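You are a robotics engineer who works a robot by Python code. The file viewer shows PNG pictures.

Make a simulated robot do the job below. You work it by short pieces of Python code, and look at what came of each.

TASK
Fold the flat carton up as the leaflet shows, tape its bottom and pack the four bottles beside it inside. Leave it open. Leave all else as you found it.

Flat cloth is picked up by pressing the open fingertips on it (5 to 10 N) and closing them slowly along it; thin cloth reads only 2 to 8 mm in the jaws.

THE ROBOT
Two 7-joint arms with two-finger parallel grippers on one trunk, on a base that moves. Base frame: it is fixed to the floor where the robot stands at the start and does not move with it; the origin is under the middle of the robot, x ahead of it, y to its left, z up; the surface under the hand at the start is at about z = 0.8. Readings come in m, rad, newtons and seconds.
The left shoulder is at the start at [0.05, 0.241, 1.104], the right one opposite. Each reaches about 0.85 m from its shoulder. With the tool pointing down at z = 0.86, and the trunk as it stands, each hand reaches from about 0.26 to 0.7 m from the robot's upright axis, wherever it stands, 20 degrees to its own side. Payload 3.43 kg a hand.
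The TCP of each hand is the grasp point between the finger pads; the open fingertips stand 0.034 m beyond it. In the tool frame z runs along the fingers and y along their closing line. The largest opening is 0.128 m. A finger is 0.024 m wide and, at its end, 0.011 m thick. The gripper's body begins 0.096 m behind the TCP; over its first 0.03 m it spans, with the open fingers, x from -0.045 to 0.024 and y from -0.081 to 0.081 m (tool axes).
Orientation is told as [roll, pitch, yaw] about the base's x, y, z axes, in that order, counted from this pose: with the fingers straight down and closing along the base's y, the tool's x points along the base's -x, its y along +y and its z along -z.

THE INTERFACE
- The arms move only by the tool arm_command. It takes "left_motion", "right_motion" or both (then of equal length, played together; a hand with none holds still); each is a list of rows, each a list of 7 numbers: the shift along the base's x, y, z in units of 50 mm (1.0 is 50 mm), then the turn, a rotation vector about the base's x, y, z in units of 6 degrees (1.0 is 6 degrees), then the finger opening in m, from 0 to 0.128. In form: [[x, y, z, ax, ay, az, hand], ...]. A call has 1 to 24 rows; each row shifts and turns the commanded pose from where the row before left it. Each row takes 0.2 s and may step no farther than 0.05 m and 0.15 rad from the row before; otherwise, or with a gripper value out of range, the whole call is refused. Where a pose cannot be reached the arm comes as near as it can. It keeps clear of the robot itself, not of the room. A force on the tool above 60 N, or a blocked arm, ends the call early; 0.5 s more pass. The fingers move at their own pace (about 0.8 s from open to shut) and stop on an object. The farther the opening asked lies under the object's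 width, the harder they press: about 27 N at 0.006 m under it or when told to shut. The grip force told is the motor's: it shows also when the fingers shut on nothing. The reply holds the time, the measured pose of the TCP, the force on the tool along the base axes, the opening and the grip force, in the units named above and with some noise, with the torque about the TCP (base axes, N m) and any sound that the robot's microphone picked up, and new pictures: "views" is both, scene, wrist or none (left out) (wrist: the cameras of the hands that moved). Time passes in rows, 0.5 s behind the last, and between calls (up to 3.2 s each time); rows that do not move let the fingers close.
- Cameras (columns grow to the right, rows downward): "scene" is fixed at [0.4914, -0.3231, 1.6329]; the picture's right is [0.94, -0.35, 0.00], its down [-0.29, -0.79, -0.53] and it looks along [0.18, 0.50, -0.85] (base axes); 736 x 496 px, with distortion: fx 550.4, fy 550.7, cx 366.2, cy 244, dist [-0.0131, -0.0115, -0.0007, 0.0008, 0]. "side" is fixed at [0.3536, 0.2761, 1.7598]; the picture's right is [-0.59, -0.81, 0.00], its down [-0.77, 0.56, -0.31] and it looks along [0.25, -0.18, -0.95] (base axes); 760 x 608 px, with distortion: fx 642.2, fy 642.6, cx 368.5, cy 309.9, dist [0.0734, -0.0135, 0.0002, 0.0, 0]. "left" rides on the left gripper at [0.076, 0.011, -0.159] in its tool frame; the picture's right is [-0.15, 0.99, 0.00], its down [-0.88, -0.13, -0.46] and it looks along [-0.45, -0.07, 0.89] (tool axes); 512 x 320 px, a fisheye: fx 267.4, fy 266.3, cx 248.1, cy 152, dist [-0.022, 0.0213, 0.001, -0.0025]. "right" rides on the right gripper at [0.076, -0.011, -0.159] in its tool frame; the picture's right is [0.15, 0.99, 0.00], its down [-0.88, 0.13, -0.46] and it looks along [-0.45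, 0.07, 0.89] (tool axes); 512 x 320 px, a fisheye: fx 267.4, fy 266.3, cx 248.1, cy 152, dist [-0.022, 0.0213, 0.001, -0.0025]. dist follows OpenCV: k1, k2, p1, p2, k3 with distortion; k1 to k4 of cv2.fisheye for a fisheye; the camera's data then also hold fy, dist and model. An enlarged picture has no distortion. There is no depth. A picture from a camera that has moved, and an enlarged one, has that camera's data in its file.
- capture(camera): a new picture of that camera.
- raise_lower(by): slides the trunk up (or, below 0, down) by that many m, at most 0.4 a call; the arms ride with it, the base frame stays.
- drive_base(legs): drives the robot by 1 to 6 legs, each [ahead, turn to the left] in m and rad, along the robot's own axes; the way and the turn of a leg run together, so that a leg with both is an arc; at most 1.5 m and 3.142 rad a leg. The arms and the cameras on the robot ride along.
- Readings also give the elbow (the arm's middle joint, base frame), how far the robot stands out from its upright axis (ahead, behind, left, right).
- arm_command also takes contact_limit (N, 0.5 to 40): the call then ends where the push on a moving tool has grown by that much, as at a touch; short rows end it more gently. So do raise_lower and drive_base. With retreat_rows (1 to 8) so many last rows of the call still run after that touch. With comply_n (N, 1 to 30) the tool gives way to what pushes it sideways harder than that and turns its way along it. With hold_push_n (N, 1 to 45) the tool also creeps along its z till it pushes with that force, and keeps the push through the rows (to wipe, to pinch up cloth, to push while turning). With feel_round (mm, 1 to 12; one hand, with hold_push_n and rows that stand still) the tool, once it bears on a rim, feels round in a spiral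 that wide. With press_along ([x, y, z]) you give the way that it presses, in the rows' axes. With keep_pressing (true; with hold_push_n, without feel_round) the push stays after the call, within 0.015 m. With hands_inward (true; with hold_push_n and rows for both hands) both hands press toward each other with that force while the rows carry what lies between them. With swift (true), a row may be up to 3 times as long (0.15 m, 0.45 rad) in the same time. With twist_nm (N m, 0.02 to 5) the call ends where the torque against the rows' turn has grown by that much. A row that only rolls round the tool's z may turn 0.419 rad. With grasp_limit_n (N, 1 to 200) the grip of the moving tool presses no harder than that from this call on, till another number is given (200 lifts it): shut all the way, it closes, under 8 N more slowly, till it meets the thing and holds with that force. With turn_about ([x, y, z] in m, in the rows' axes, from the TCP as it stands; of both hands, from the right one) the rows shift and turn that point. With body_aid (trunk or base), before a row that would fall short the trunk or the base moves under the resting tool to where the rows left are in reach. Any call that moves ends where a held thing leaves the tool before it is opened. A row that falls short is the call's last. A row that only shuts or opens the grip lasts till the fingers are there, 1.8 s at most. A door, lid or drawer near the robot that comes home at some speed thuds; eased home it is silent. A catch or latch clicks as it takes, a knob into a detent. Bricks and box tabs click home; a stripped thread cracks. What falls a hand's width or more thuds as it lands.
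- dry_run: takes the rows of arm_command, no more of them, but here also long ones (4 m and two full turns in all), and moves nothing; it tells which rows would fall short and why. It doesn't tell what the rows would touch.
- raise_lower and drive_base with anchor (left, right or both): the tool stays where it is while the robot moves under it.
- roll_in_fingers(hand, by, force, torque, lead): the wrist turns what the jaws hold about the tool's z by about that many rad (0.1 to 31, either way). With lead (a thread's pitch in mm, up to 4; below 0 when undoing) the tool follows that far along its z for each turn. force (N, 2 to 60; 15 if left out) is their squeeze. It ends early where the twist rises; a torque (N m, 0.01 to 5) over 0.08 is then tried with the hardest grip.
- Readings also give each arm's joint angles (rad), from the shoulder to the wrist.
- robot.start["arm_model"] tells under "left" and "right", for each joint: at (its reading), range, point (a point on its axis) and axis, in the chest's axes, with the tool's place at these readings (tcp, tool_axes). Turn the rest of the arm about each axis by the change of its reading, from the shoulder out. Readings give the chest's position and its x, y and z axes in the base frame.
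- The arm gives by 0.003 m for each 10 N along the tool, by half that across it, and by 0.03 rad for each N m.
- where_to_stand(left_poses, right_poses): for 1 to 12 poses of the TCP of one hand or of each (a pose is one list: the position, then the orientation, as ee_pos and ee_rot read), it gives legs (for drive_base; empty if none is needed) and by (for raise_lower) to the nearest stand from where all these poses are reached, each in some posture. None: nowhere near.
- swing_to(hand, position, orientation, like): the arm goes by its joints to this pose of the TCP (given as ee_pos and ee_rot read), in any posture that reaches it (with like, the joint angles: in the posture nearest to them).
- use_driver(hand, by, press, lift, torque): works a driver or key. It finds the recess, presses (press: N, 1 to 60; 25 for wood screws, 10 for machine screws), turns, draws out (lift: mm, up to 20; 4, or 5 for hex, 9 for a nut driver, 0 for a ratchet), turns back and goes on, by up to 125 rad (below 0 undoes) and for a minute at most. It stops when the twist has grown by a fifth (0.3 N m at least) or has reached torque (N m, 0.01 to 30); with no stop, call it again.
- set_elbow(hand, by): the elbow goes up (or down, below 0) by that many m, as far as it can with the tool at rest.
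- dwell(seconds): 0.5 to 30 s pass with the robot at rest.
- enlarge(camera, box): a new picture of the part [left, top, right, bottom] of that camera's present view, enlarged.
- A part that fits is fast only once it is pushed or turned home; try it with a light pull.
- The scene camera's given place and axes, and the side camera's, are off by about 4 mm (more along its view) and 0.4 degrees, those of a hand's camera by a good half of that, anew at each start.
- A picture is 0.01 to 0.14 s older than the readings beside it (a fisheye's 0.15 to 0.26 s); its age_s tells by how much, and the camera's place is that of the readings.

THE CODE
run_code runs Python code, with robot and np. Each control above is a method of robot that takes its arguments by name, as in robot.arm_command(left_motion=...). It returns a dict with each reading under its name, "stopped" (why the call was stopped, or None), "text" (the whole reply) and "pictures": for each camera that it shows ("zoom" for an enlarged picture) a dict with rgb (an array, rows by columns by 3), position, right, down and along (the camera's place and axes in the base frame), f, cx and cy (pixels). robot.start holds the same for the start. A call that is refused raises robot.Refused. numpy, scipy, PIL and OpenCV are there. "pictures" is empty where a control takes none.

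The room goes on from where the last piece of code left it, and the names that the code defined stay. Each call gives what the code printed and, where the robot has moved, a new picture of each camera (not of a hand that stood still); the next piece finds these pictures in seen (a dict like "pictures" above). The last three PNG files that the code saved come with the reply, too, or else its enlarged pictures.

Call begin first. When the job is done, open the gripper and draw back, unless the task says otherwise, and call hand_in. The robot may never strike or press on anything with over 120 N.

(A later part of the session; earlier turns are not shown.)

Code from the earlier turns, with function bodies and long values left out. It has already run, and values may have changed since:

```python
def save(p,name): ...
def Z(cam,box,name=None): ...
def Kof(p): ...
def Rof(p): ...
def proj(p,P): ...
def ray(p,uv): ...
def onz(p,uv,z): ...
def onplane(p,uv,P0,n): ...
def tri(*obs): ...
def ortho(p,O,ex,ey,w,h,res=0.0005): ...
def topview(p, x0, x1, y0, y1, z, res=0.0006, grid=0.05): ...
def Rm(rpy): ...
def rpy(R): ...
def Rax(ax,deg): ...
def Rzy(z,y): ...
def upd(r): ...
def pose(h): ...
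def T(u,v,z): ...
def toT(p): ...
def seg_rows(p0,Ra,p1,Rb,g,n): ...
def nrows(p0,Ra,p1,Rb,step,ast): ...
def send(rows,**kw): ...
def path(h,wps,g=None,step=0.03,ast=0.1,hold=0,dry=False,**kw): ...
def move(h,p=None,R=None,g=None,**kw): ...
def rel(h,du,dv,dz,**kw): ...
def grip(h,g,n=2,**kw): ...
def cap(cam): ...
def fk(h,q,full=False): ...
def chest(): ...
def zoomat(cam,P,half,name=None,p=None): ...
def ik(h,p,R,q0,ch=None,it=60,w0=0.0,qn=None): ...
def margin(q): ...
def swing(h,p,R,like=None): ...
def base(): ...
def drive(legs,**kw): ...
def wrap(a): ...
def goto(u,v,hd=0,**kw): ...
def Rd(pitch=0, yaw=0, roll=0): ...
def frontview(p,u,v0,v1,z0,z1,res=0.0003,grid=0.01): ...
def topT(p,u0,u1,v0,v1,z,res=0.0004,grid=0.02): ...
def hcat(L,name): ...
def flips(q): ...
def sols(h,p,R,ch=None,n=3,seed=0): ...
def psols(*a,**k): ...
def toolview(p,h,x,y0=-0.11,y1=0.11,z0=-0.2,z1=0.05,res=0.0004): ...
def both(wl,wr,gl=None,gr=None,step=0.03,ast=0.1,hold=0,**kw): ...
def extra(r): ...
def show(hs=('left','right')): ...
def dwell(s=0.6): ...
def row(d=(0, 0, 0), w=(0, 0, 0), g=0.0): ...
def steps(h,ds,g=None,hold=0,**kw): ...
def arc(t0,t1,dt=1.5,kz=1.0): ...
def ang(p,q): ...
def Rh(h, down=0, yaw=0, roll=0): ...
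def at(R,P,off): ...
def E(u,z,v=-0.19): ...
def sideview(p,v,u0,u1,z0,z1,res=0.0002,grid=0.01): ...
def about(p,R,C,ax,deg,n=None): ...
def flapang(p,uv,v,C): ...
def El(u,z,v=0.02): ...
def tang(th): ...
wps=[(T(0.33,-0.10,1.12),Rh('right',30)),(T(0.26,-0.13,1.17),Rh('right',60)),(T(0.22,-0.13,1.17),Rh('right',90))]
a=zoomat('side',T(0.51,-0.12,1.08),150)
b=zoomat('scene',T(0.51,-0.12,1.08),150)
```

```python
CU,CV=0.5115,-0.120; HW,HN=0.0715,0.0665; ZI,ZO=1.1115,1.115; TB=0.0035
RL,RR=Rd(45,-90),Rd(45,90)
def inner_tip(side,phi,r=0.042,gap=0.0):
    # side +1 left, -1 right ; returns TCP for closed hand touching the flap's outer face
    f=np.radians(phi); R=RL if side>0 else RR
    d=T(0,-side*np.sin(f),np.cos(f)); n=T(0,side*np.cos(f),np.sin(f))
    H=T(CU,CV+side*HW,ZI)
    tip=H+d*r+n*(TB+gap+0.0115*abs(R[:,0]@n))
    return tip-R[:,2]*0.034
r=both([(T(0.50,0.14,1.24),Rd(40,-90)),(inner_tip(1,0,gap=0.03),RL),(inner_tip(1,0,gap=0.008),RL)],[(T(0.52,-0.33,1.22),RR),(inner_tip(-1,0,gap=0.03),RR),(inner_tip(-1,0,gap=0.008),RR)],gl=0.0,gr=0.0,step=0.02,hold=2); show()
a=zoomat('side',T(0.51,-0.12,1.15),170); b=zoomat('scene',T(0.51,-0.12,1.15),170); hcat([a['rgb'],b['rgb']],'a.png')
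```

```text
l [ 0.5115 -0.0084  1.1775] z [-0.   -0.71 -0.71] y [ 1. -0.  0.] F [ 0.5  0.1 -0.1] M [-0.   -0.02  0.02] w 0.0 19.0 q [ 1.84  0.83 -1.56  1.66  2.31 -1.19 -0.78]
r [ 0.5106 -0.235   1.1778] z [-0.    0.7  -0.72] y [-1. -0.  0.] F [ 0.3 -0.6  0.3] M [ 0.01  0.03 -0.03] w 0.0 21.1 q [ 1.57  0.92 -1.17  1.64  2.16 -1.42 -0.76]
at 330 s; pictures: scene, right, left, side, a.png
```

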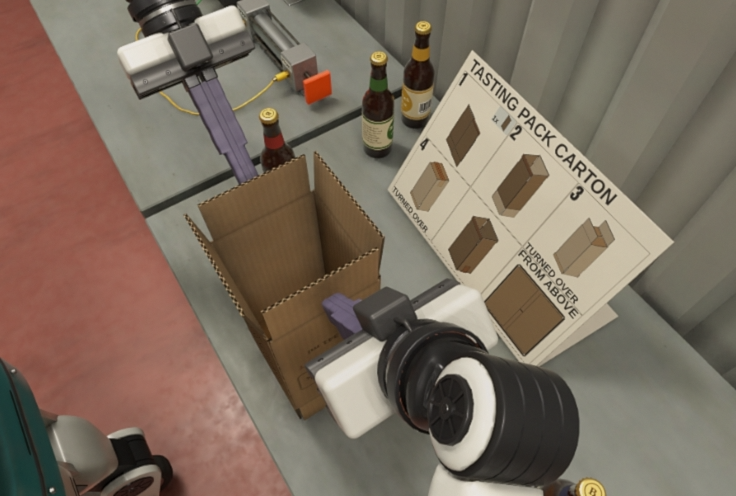

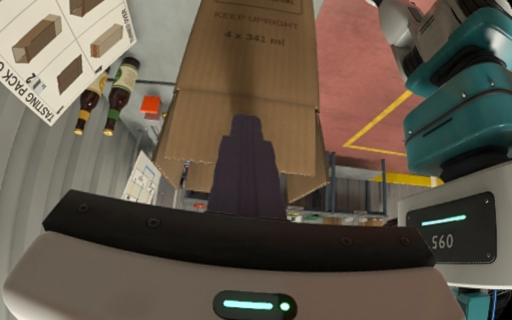

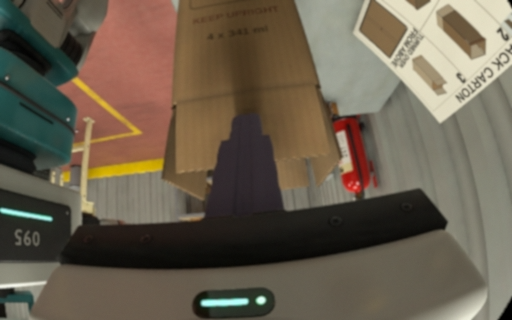

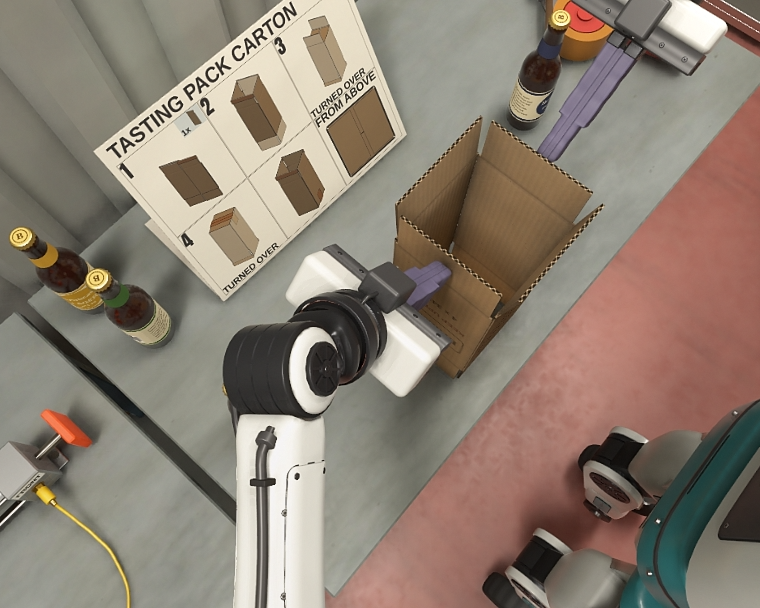

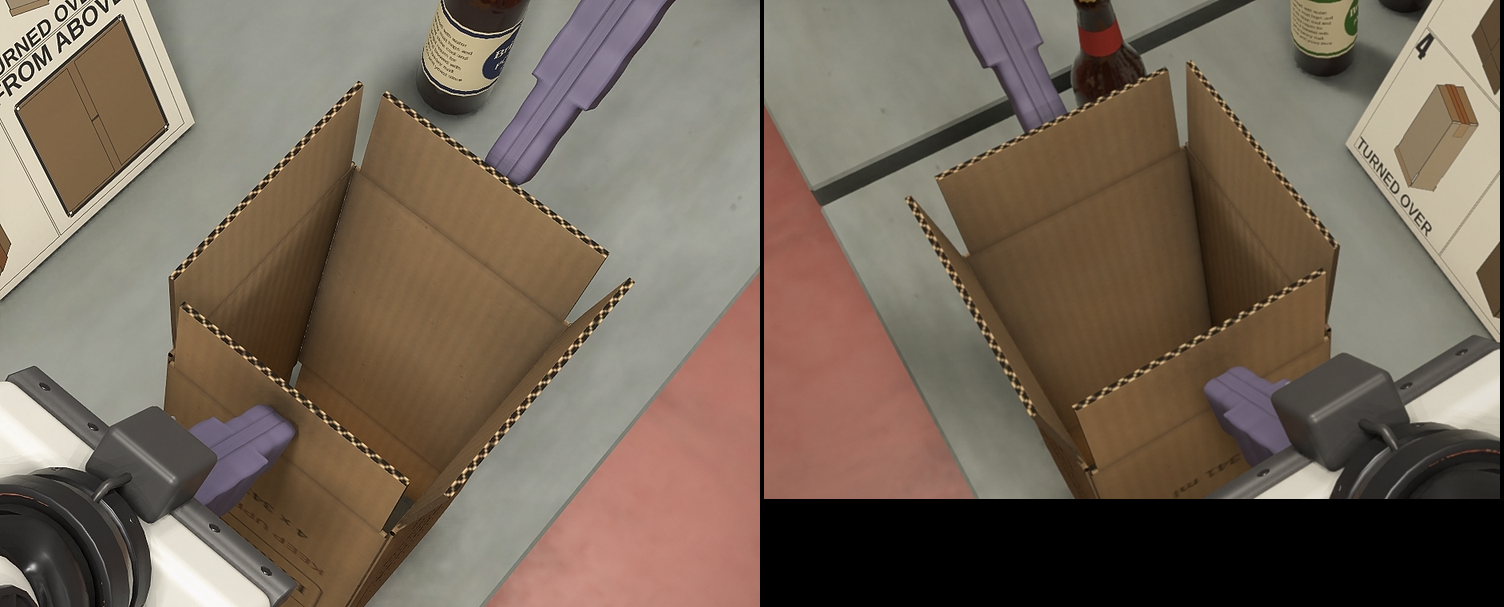

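```python
def rr(phi): return float(np.interp(phi,[0,45,90,130],[0.042,0.042,0.046,0.047]))
def fold_inner(phis,**kw):
    return both([(inner_tip(1,f,rr(f)),RL) for f in phis],[(inner_tip(-1,f,rr(f)),RR) for f in phis],step=0.004,hold=3,**kw)
r=fold_inner(np.arange(0,31,5)); show()
r=fold_inner(np.arange(35,61,5)); show()
a=zoomat('side',T(0.51,-0.12,1.1),170); b=zoomat('scene',T(0.51,-0.12,1.1),170); hcat([a['rgb'],b['rgb']],'a.png')
```

```text
l [ 0.5121 -0.0374  1.1767] z [-0.   -0.71 -0.71] y [ 1.  0. -0.] F [0.8 4.7 0. ] M [ 0.08 -0.03  0.  ] w 0.0 18.9 q [ 1.84  0.77 -1.55  1.66  2.28 -1.14 -0.72]
r [ 0.5127 -0.2023  1.1759] z [-0.    0.71 -0.71] y [-1.  0.  0.] F [-0.4 -4.3 -0.1] M [-0.05  0.01  0.01] w 0.0 21.6 q [ 1.57  0.86 -1.17  1.66  2.12 -1.37 -0.7 ]
l [ 0.5119 -0.057   1.165 ] z [ 0.   -0.71 -0.71] y [1. 0. 0.] F [-0.   5.4  1.9] M [ 0.14  0.02 -0.01] w 0.0 18.8 q [ 1.84  0.73 -1.59  1.67  2.27 -1.08 -0.7 ]
r [ 0.5114 -0.1818  1.164 ] z [ 0.    0.71 -0.71] y [-1. -0. -0.] F [-0.5 -5.2  3. ] M [-0.16 -0.02  0.01] w 0.0 21.2 q [ 1.55  0.82 -1.18  1.69  2.09 -1.32 -0.67]
at 336 s; pictures: scene, right, left, side, a.png
```

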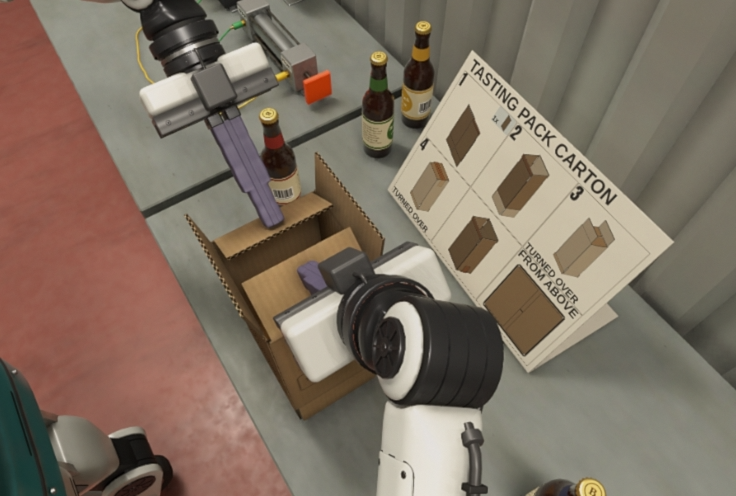

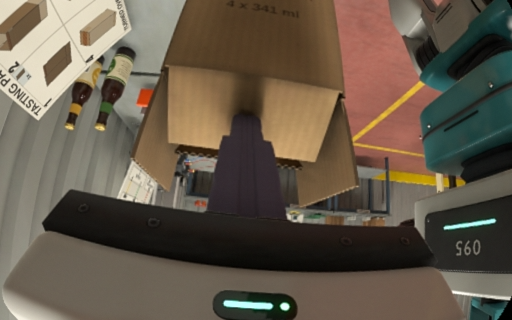

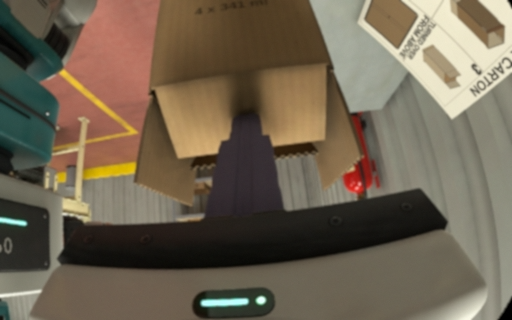

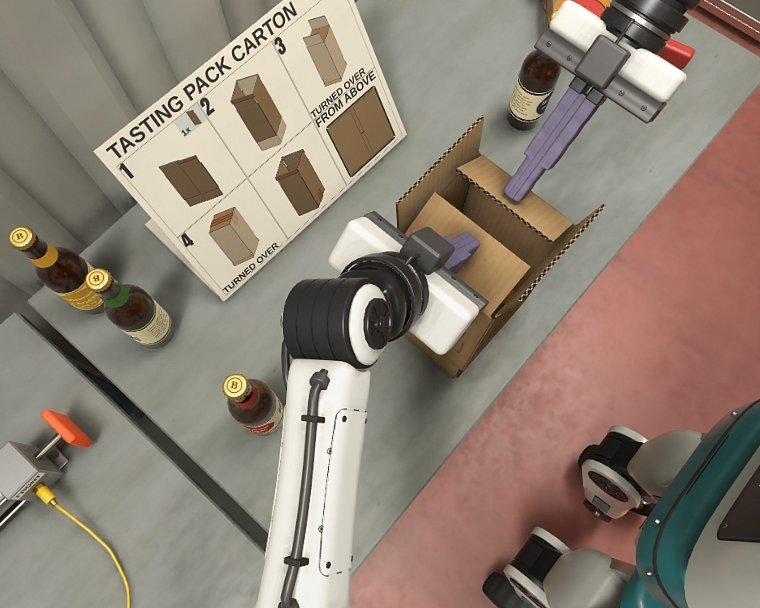

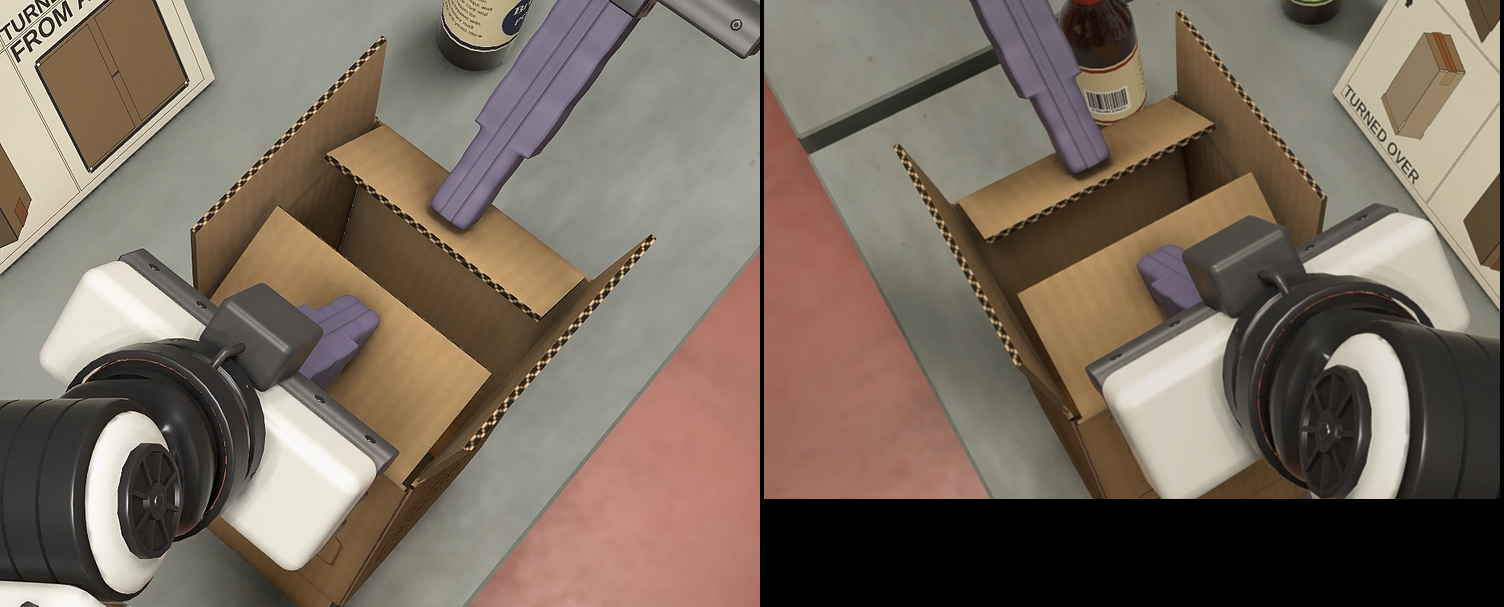

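```python
r=fold_inner(np.arange(65,91,5)); show()
r=fold_inner(np.arange(95,121,5)); show()
r=dwell(2); show()
a=zoomat('side',T(0.51,-0.12,1.05),170); b=zoomat('scene',T(0.51,-0.12,1.05),170); hcat([a['rgb'],b['rgb']],'a.png')
```

```text
l [ 0.5108 -0.0712  1.1459] z [ 0.   -0.71 -0.7 ] y [1. 0. 0.] F [0.4 2.  3.8] M [-0.02  0.01 -0.04] w 0.0 18.8 q [ 1.81  0.7  -1.6   1.69  2.24 -1.03 -0.69]
r [ 0.5115 -0.1672  1.1477] z [ 0.    0.71 -0.7 ] y [-1.  0.  0.] F [ 1.4 -2.6  4. ] M [-0.02 -0.01 -0.04] w 0.0 21.6 q [ 1.52  0.81 -1.19  1.7   2.06 -1.28 -0.66]
l [ 0.5101 -0.0759  1.1262] z [ 0.   -0.71 -0.7 ] y [ 1.  0. -0.] F [ 0.4 -0.5  3.2] M [-0.09  0.03 -0.02] w 0.0 18.4 q [ 1.77  0.7  -1.61  1.7   2.21 -0.99 -0.7 ]
r [ 0.5116 -0.1657  1.1257] z [-0.    0.71 -0.7 ] y [-1.  0.  0.] F [-0.8  1.7  3.3] M [ 0.1 -0.   0. ] w 0.0 20.8 q [ 1.49  0.82 -1.23  1.73  2.05 -1.23 -0.68]
l [ 0.5103 -0.0746  1.1261] z [-0.   -0.71 -0.7 ] y [ 1. -0. -0.] F [-1.2 -1.7  2.4] M [-0.07  0.03 -0.02] w 0.0 19.2 q [ 1.77  0.7  -1.61  1.7   2.21 -1.   -0.7 ]
r [ 0.5115 -0.1659  1.1253] z [ 0.    0.71 -0.7 ] y [-1.  0.  0.] F [-0.2  1.2  2.2] M [0.13 0.02 0.  ] w 0.0 21.7 q [ 1.49  0.82 -1.23  1.73  2.05 -1.23 -0.68]
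at 342 s; pictures: scene, right, left, side, a.png
```

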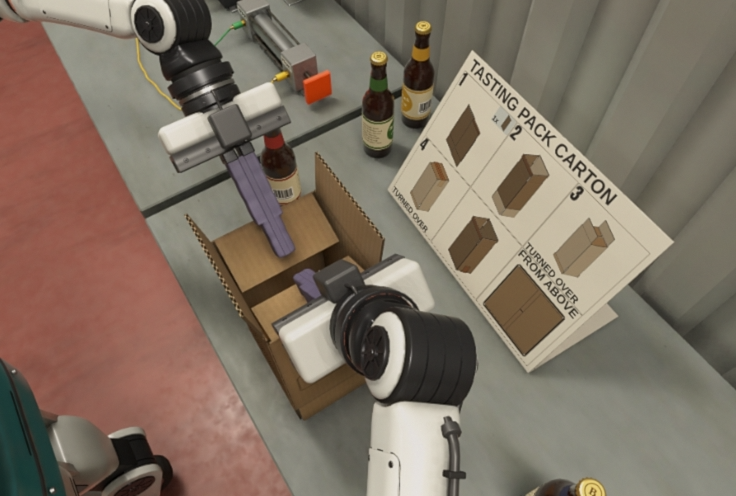

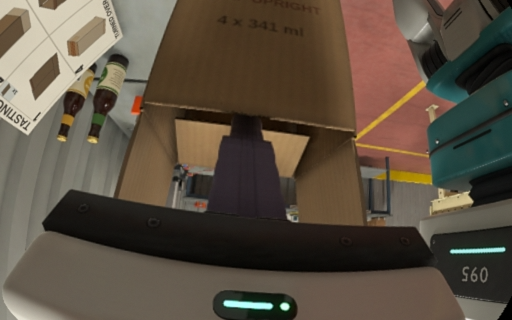

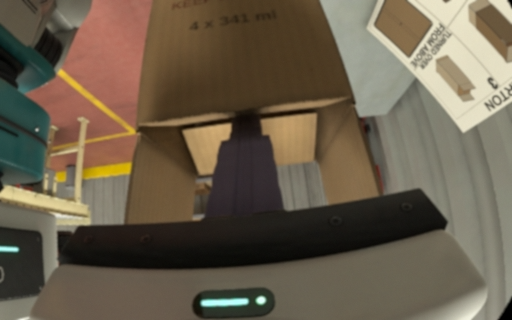

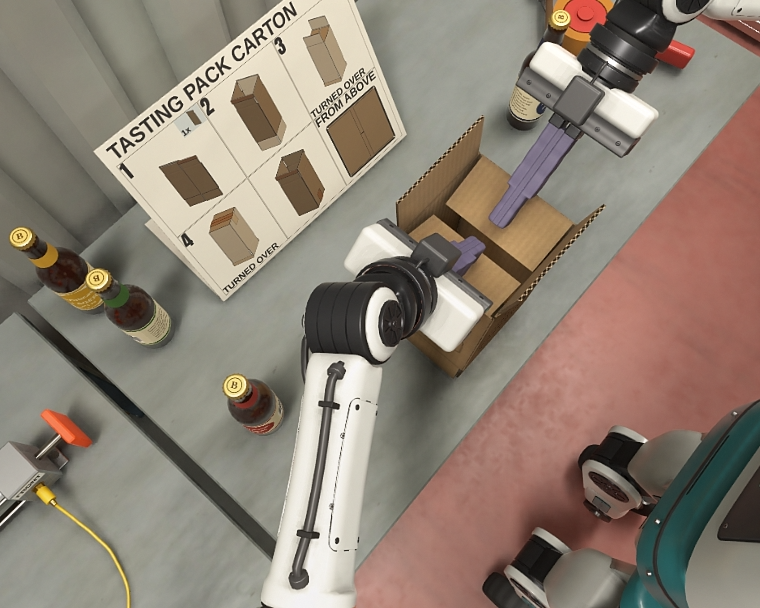

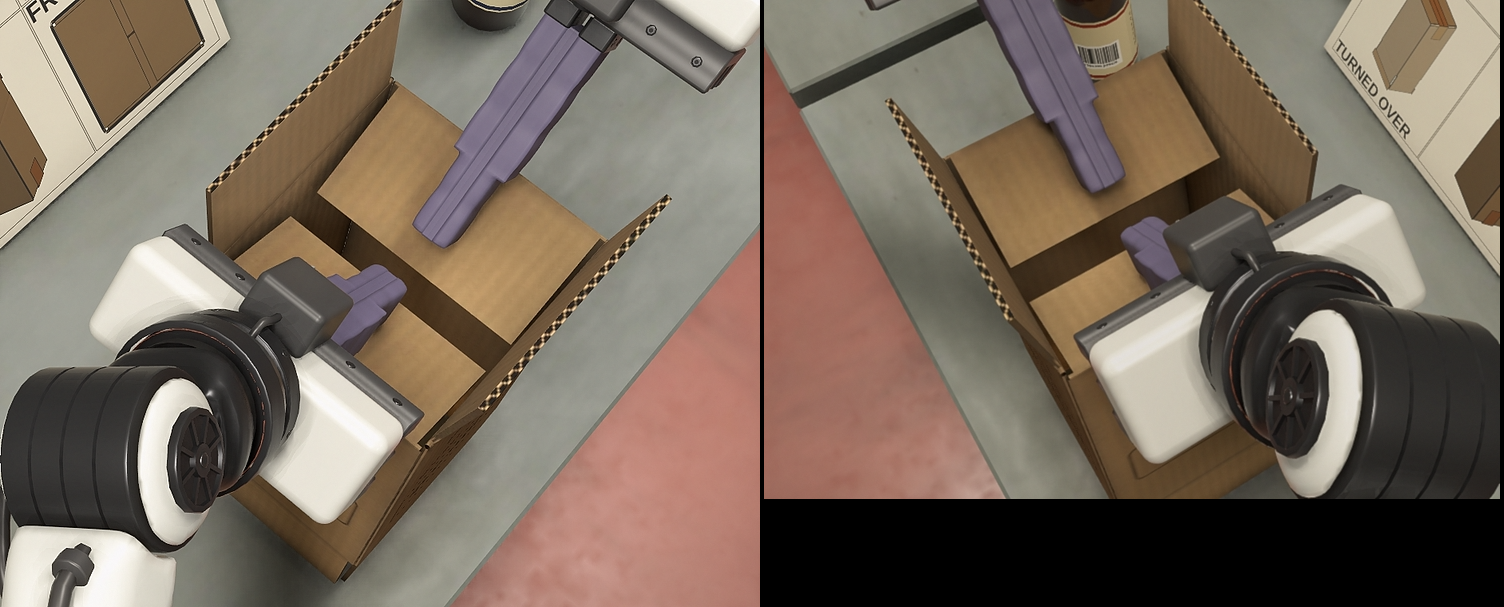

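```python
r=fold_inner(np.arange(115,59,-5)); show()
r=both([(inner_tip(1,60,0.043,gap=0.04),RL)],[(inner_tip(-1,60,0.043,gap=0.04),RR)],step=0.015)
r=both([(T(CU,0.06,1.22),RL)],[(T(CU,-0.30,1.22),RR)],step=0.02,hold=3)
a=zoomat('side',T(0.51,-0.12,1.1),120); b=zoomat('scene',T(0.51,-0.12,1.1),120); hcat([a['rgb'],b['rgb']],'a.png')
hcat([topT(a,0.40,0.62,-0.23,-0.01,1.113,0.0004),topT(b,0.40,0.62,-0.23,-0.01,1.113,0.0004)],'b.png')
```

```text
l [ 0.5126 -0.0578  1.1601] z [-0.   -0.7  -0.71] y [ 1. -0. -0.] F [-0.  -0.1 -0.3] M [ 0.03  0.   -0.01] w 0.0 18.8 q [ 1.82  0.72 -1.57  1.67  2.25 -1.09 -0.7 ]
r [ 0.511  -0.1829  1.1602] z [-0.01  0.7  -0.71] y [-1.   -0.01  0.  ] F [0.4 0.7 0.3] M [-0.02 -0.01 -0.01] w 0.0 21.1 q [ 1.54  0.83 -1.19  1.69  2.09 -1.32 -0.68]
at 349 s; pictures: scene, right, left, side, a.png, b.png
```

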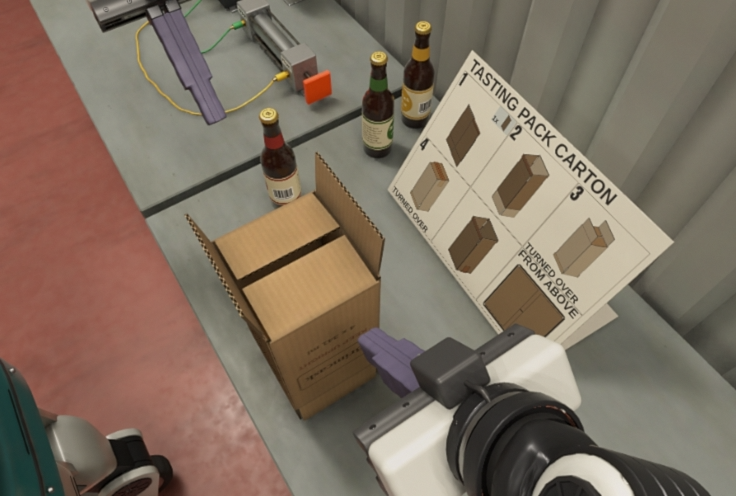

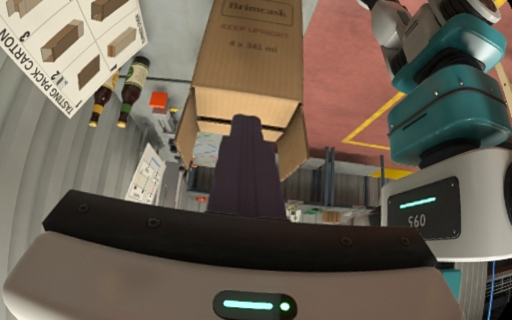

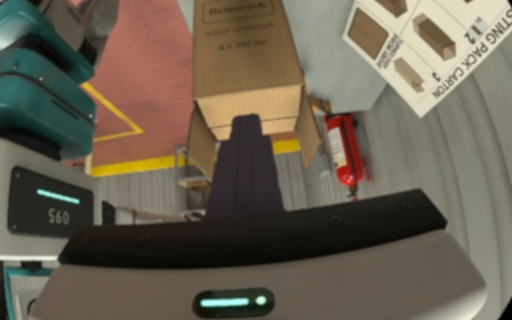

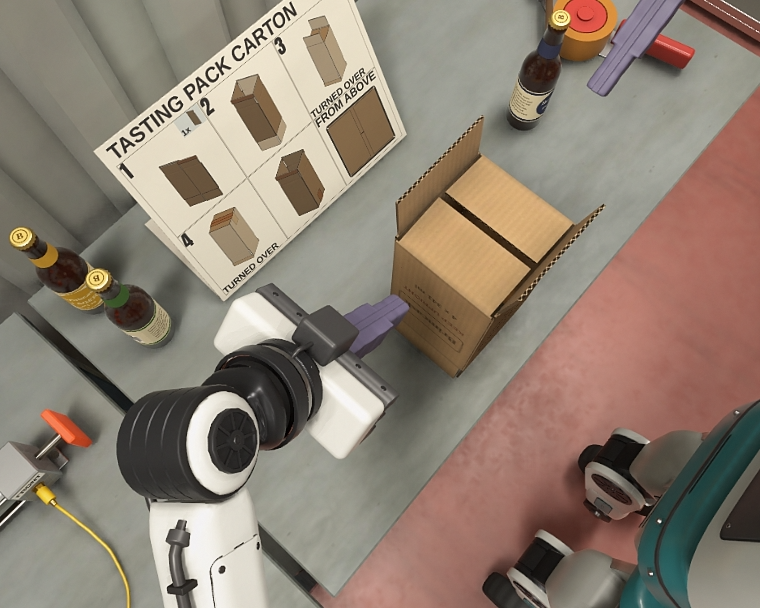

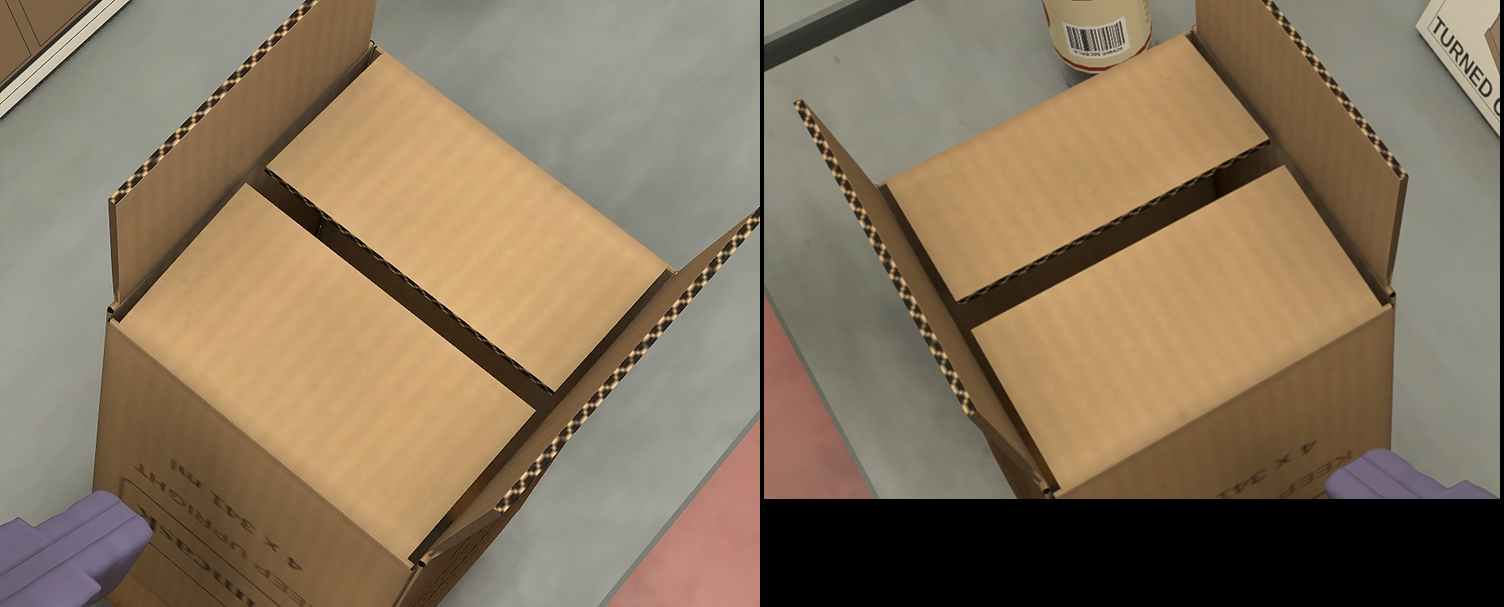

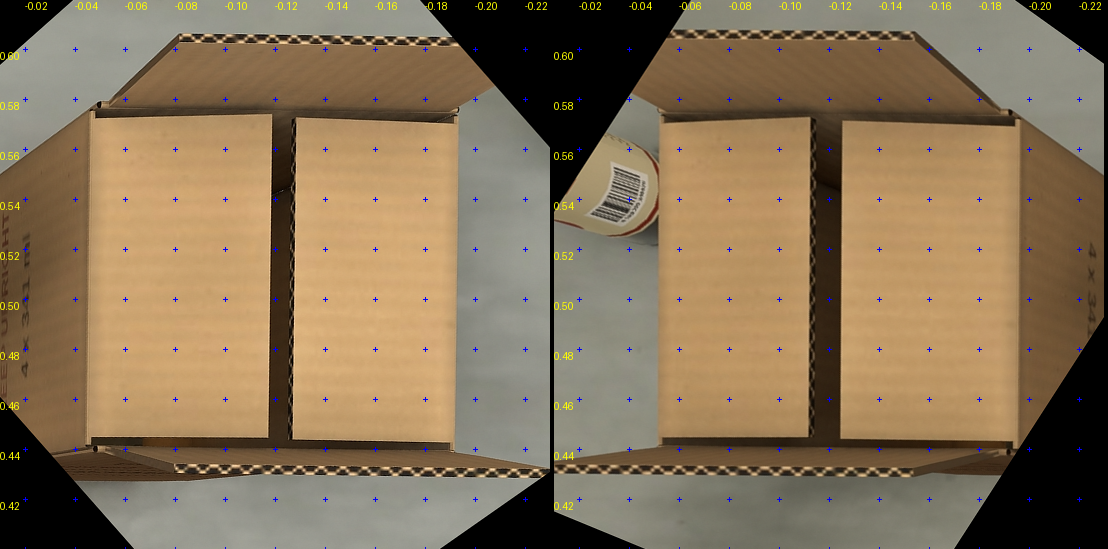

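```python
r=both([(inner_tip(1,75,0.045,gap=0.025),RL),(inner_tip(1,80,0.045,gap=0.002),RL)],[(inner_tip(-1,75,0.045,gap=0.025),RR),(inner_tip(-1,80,0.045,gap=0.002),RR)],step=0.015)
fl=np.linspace(85,127,9); fr=np.linspace(85,123,9)
r=both([(inner_tip(1,f,rr(f)),RL) for f in fl],[(inner_tip(-1,f,rr(f)),RR) for f in fr],step=0.004,hold=3); show()
r=dwell(2); show()
r=fold_inner(np.arange(115,69,-5))
r=both([(inner_tip(1,70,0.043,gap=0.04),RL),(T(CU,0.06,1.22),RL)],[(inner_tip(-1,70,0.043,gap=0.04),RR),(T(CU,-0.30,1.22),RR)],step=0.02,hold=3)
a=zoomat('side',T(0.51,-0.12,1.1),120); b=zoomat('scene',T(0.51,-0.12,1.1),120)
hcat([topT(a,0.40,0.62,-0.23,-0.01,1.11,0.0004),topT(b,0.40,0.62,-0.23,-0.01,1.11,0.0004)],'b.png')
```

```text
l [ 0.5116 -0.073   1.1202] z [-0.   -0.71 -0.7 ] y [ 1. -0. -0.] F [-0.3 -1.2  3. ] M [-0.08  0.02  0.01] w 0.0 19.0 q [ 1.74  0.71 -1.61  1.7   2.2  -0.99 -0.72]
r [ 0.5126 -0.1683  1.1226] z [ 0.01  0.71 -0.7 ] y [-1.    0.   -0.01] F [-0.3  1.3  2.7] M [ 0.1  -0.    0.01] w 0.0 21.0 q [ 1.46  0.82 -1.21  1.73  2.02 -1.23 -0.69]
l [ 0.5116 -0.0726  1.1203] z [-0.   -0.71 -0.7 ] y [ 1. -0. -0.] F [-0.1 -1.8  2.5] M [-0.08 -0.04 -0.03] w 0.0 19.4 q [ 1.74  0.71 -1.61  1.7   2.2  -0.99 -0.72]
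r [ 0.5128 -0.1684  1.1226] z [ 0.    0.71 -0.7 ] y [-1.   -0.   -0.01] F [-0.2  1.3  1.8] M [0.06 0.01 0.  ] w 0.0 21.2 q [ 1.46  0.82 -1.21  1.73  2.02 -1.23 -0.69]
at 362 s; pictures: scene, side, b.png
```

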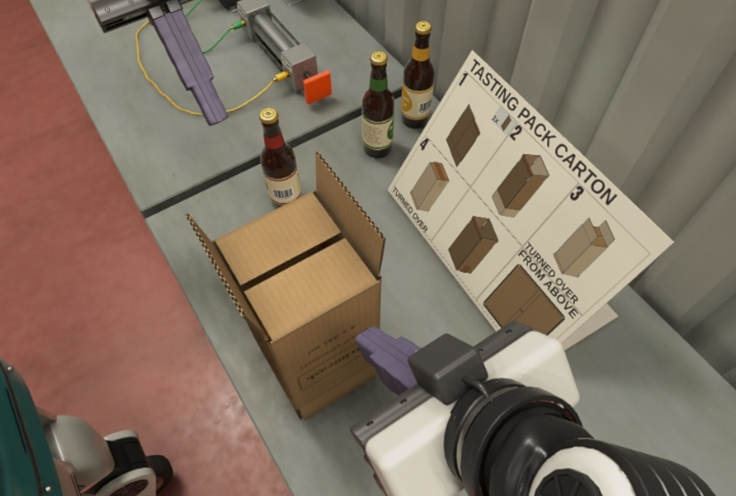

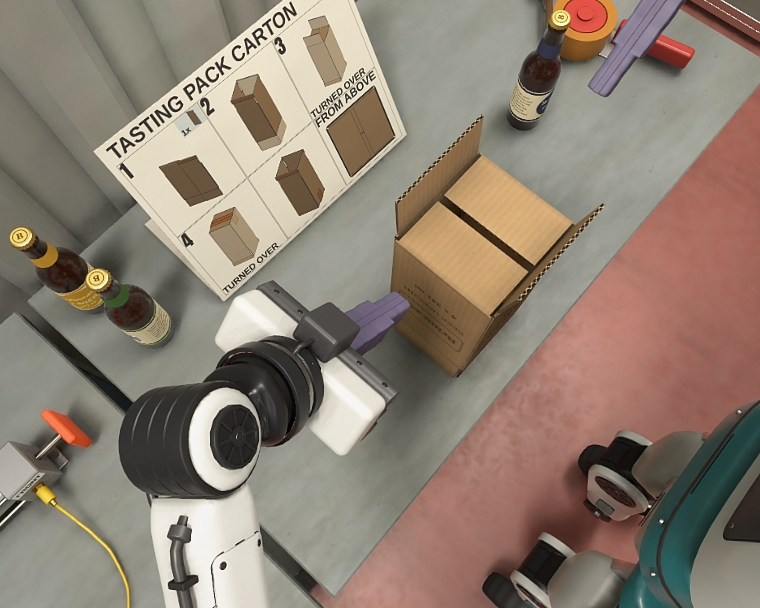

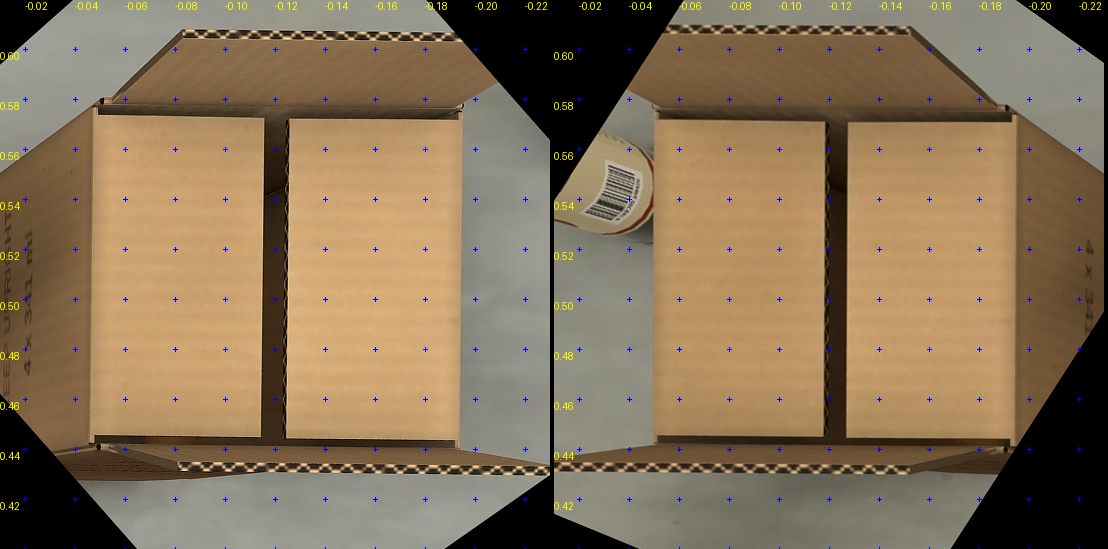

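```python
def outer_tip(h,phi,r=0.043,gap=0.0):
    s=-1 if h=='left' else 1   # left hand: near flap, right hand: far flap
    R=RL if h=='left' else RR; f=np.radians(phi)
    d=T(-s*np.sin(f),0,np.cos(f)); n=T(s*np.cos(f),0,np.sin(f))
    H=T(CU+s*HN,CV+s*0.008,ZO)
    sup=0.011*abs(np.cos(f))+0.008*max(0,np.sin(f))-0.002*abs(np.sin(2*f))
    return H+d*r+n*(TB+gap+sup)-R[:,2]*0.034
pl=outer_tip('left',-12,gap=0.012); pr_=outer_tip('right',-3,gap=0.012)
r=both([(pl+T(0,0.10,0.02),RL),(pl,RL)],[(pr_+T(0,-0.10,0.02),RR),(pr_,RR)],step=0.015,hold=2); show()
def fold_outer(fl,fr,**kw):
    return both([(outer_tip('left',f),RL) for f in fl],[(outer_tip('right',f),RR) for f in fr],step=0.004,hold=3,**kw)
r=fold_outer(np.linspace(-14,30,9),np.linspace(-5,30,9)); show()
a=zoomat('side',T(0.51,-0.12,1.1),170); b=zoomat('scene',T(0.51,-0.12,1.1),170); hcat([a['rgb'],b['rgb']],'a.png')
```

```text
l [ 0.4106 -0.1031  1.1739] z [ 0.   -0.71 -0.71] y [1. 0. 0.] F [-0.1 -0.1  0.1] M [-0.01 -0.05 -0.01] w 0.0 18.4 q [ 1.88  0.75 -1.54  2.04  2.12 -0.93 -0.32]
r [ 0.6076 -0.136   1.1798] z [-0.    0.71 -0.71] y [-1.   -0.    0.01] F [-0.3  0.4  0.5] M [-0.01 -0.03 -0.03] w 0.0 21.2 q [ 1.58  0.47 -1.16  1.16  2.   -1.44 -0.83]
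l [ 0.4493 -0.1047  1.1836] z [-0.02 -0.7  -0.71] y [ 1.   -0.01 -0.01] F [-8.1 -0.   0.1] M [ 0.    0.25 -0.09] w 0.0 18.9 q [ 1.84  0.69 -1.5   1.86  2.17 -1.02 -0.44]
r [ 0.5726 -0.1385  1.1862] z [ 0.02  0.71 -0.71] y [-1.    0.02 -0.01] F [ 8.8 -0.5 -0.2] M [ 0.   -0.31 -0.16] w 0.0 20.8 q [ 1.56  0.58 -1.13  1.39  1.99 -1.38 -0.7 ]
at 370 s; pictures: scene, right, left, side, a.png
```

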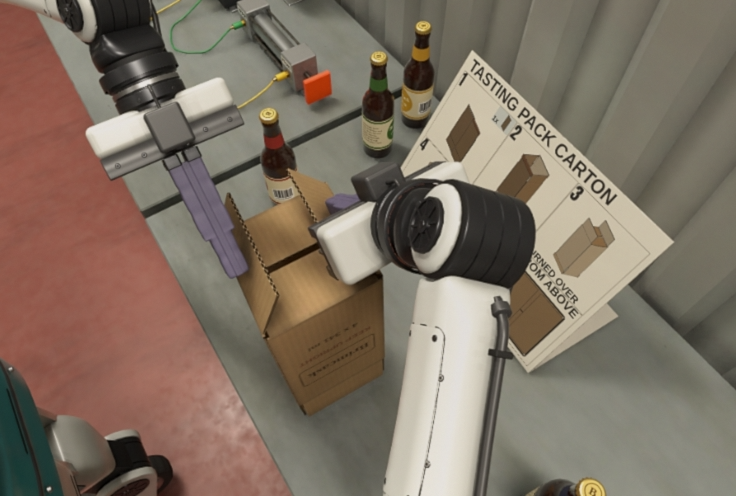

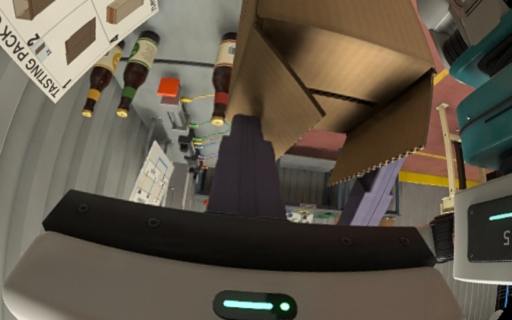

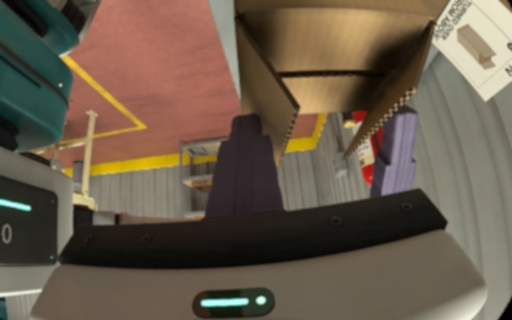

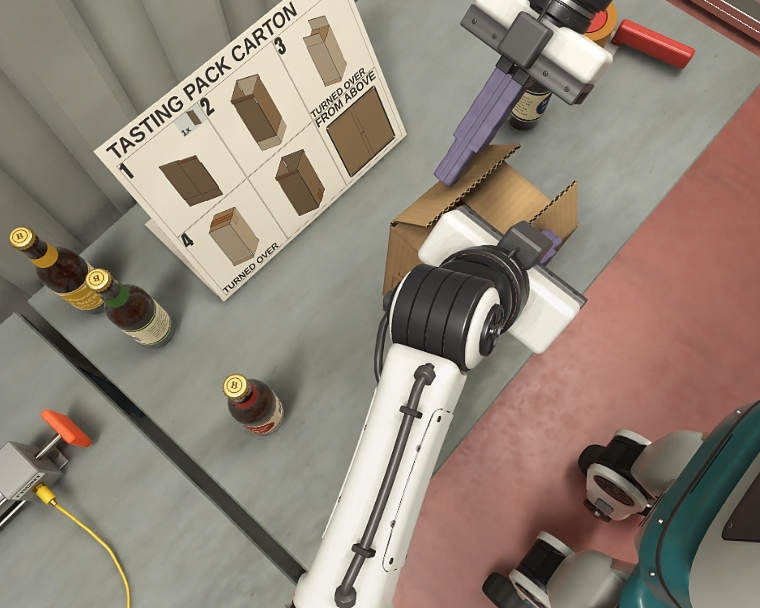

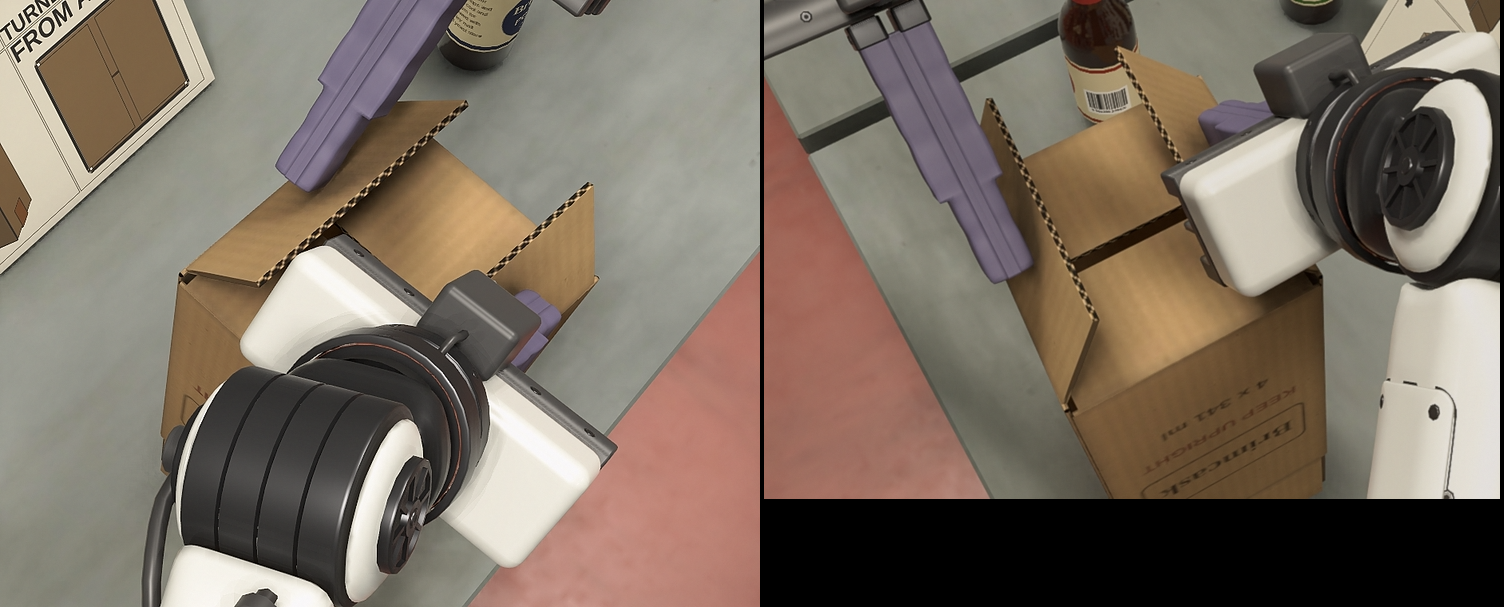

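```python
pp={'far-left hinge':((183,276),(1200-764,76)),'far flap tip left':((262,284),(1120-764,48)),'near flap tip right':((591,184),(1097-764,319)),'near-right hinge':((597,281),(1067-764,406))}
for k,(s,t) in pp.items():
    P,e=tri((a,s),(b,t)); print(k,toT(P),e)
c=zoomat('scene',T(0.51,-0.19,0.85),70); d=zoomat('side',T(0.51,-0.05,0.85),70); hcat([c['rgb'],d['rgb']],'a.png')
```

```text
far-left hinge [ 0.5895 -0.056   1.1223] [0.0, 0.0]
far flap tip left [ 0.5462 -0.0563  1.174 ] [0.0006, 0.0006]
near flap tip right [ 0.4645 -0.1883  1.1831] [0.0005, 0.0005]
near-right hinge [ 0.4384 -0.188   1.1208] [0.0015, 0.0015]
at 370 s; pictures: a.png
```

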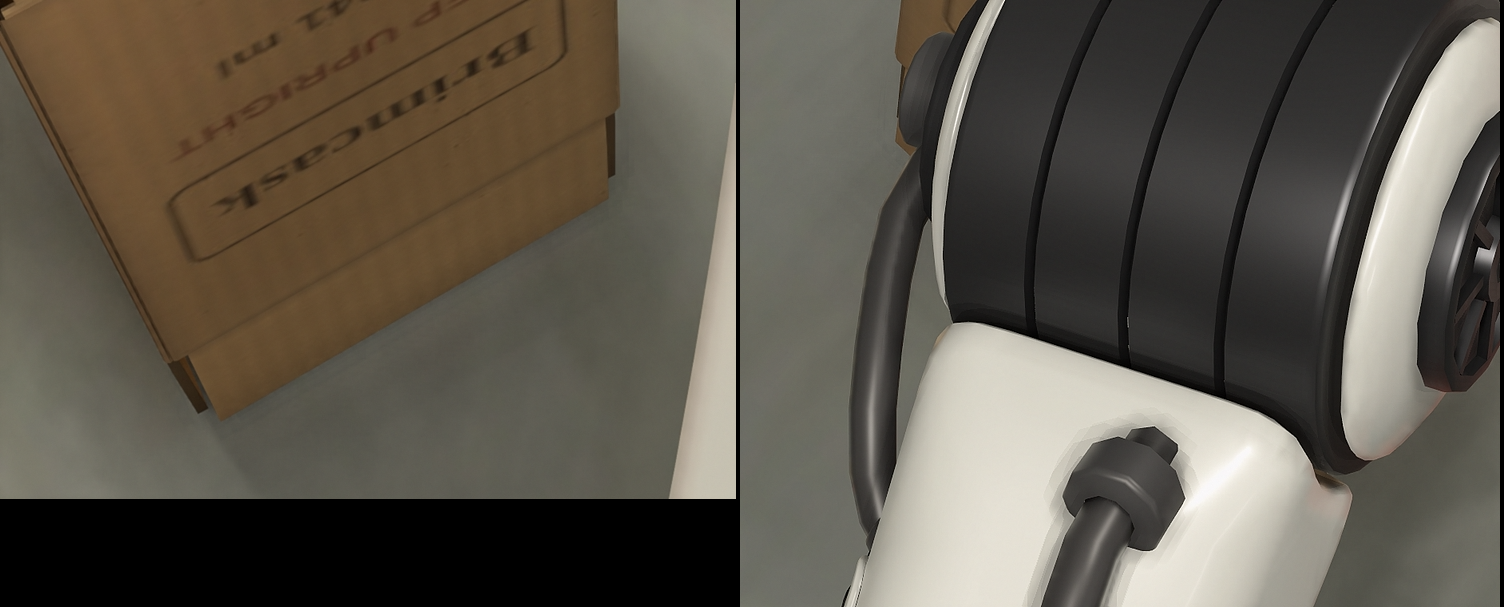

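```python
r=fold_outer(np.linspace(26,-14,9),np.linspace(26,-8,9)); show()
pl=outer_tip('left',-14,gap=0.01); pr_=outer_tip('right',-8,gap=0.01)
r=both([(pl,RL),(pl+T(0,0.12,0.03),RL)],[(pr_,RR),(pr_+T(0,-0.14,0.03),RR)],step=0.015,hold=2)
a=zoomat('side',T(0.51,-0.12,1.12),140); b=zoomat('scene',T(0.51,-0.12,1.12),140)
hcat([topT(a,0.40,0.62,-0.23,-0.01,1.109,0.0004),topT(b,0.40,0.62,-0.23,-0.01,1.109,0.0004)],'a.png')
hcat([topT(a,0.40,0.62,-0.23,-0.01,1.175,0.0004),topT(b,0.40,0.62,-0.23,-0.01,1.175,0.0004)],'b.png')
```

```text
l [ 0.4271 -0.1032  1.1778] z [ 0.02 -0.71 -0.7 ] y [1.   0.01 0.01] F [0.4 0.7 0.8] M [-0.02  0.03 -0.02] w 0.0 19.3 q [ 1.88  0.74 -1.53  2.    2.12 -0.94 -0.35]
r [ 0.594  -0.1346  1.1786] z [-0.01  0.71 -0.71] y [-1.   -0.01  0.01] F [ 0.1 -0.   0. ] M [ 0.02 -0.    0.  ] w 0.0 20.8 q [ 1.56  0.5  -1.13  1.23  1.99 -1.44 -0.8 ]
at 376 s; pictures: scene, right, left, side, a.png, b.png
```

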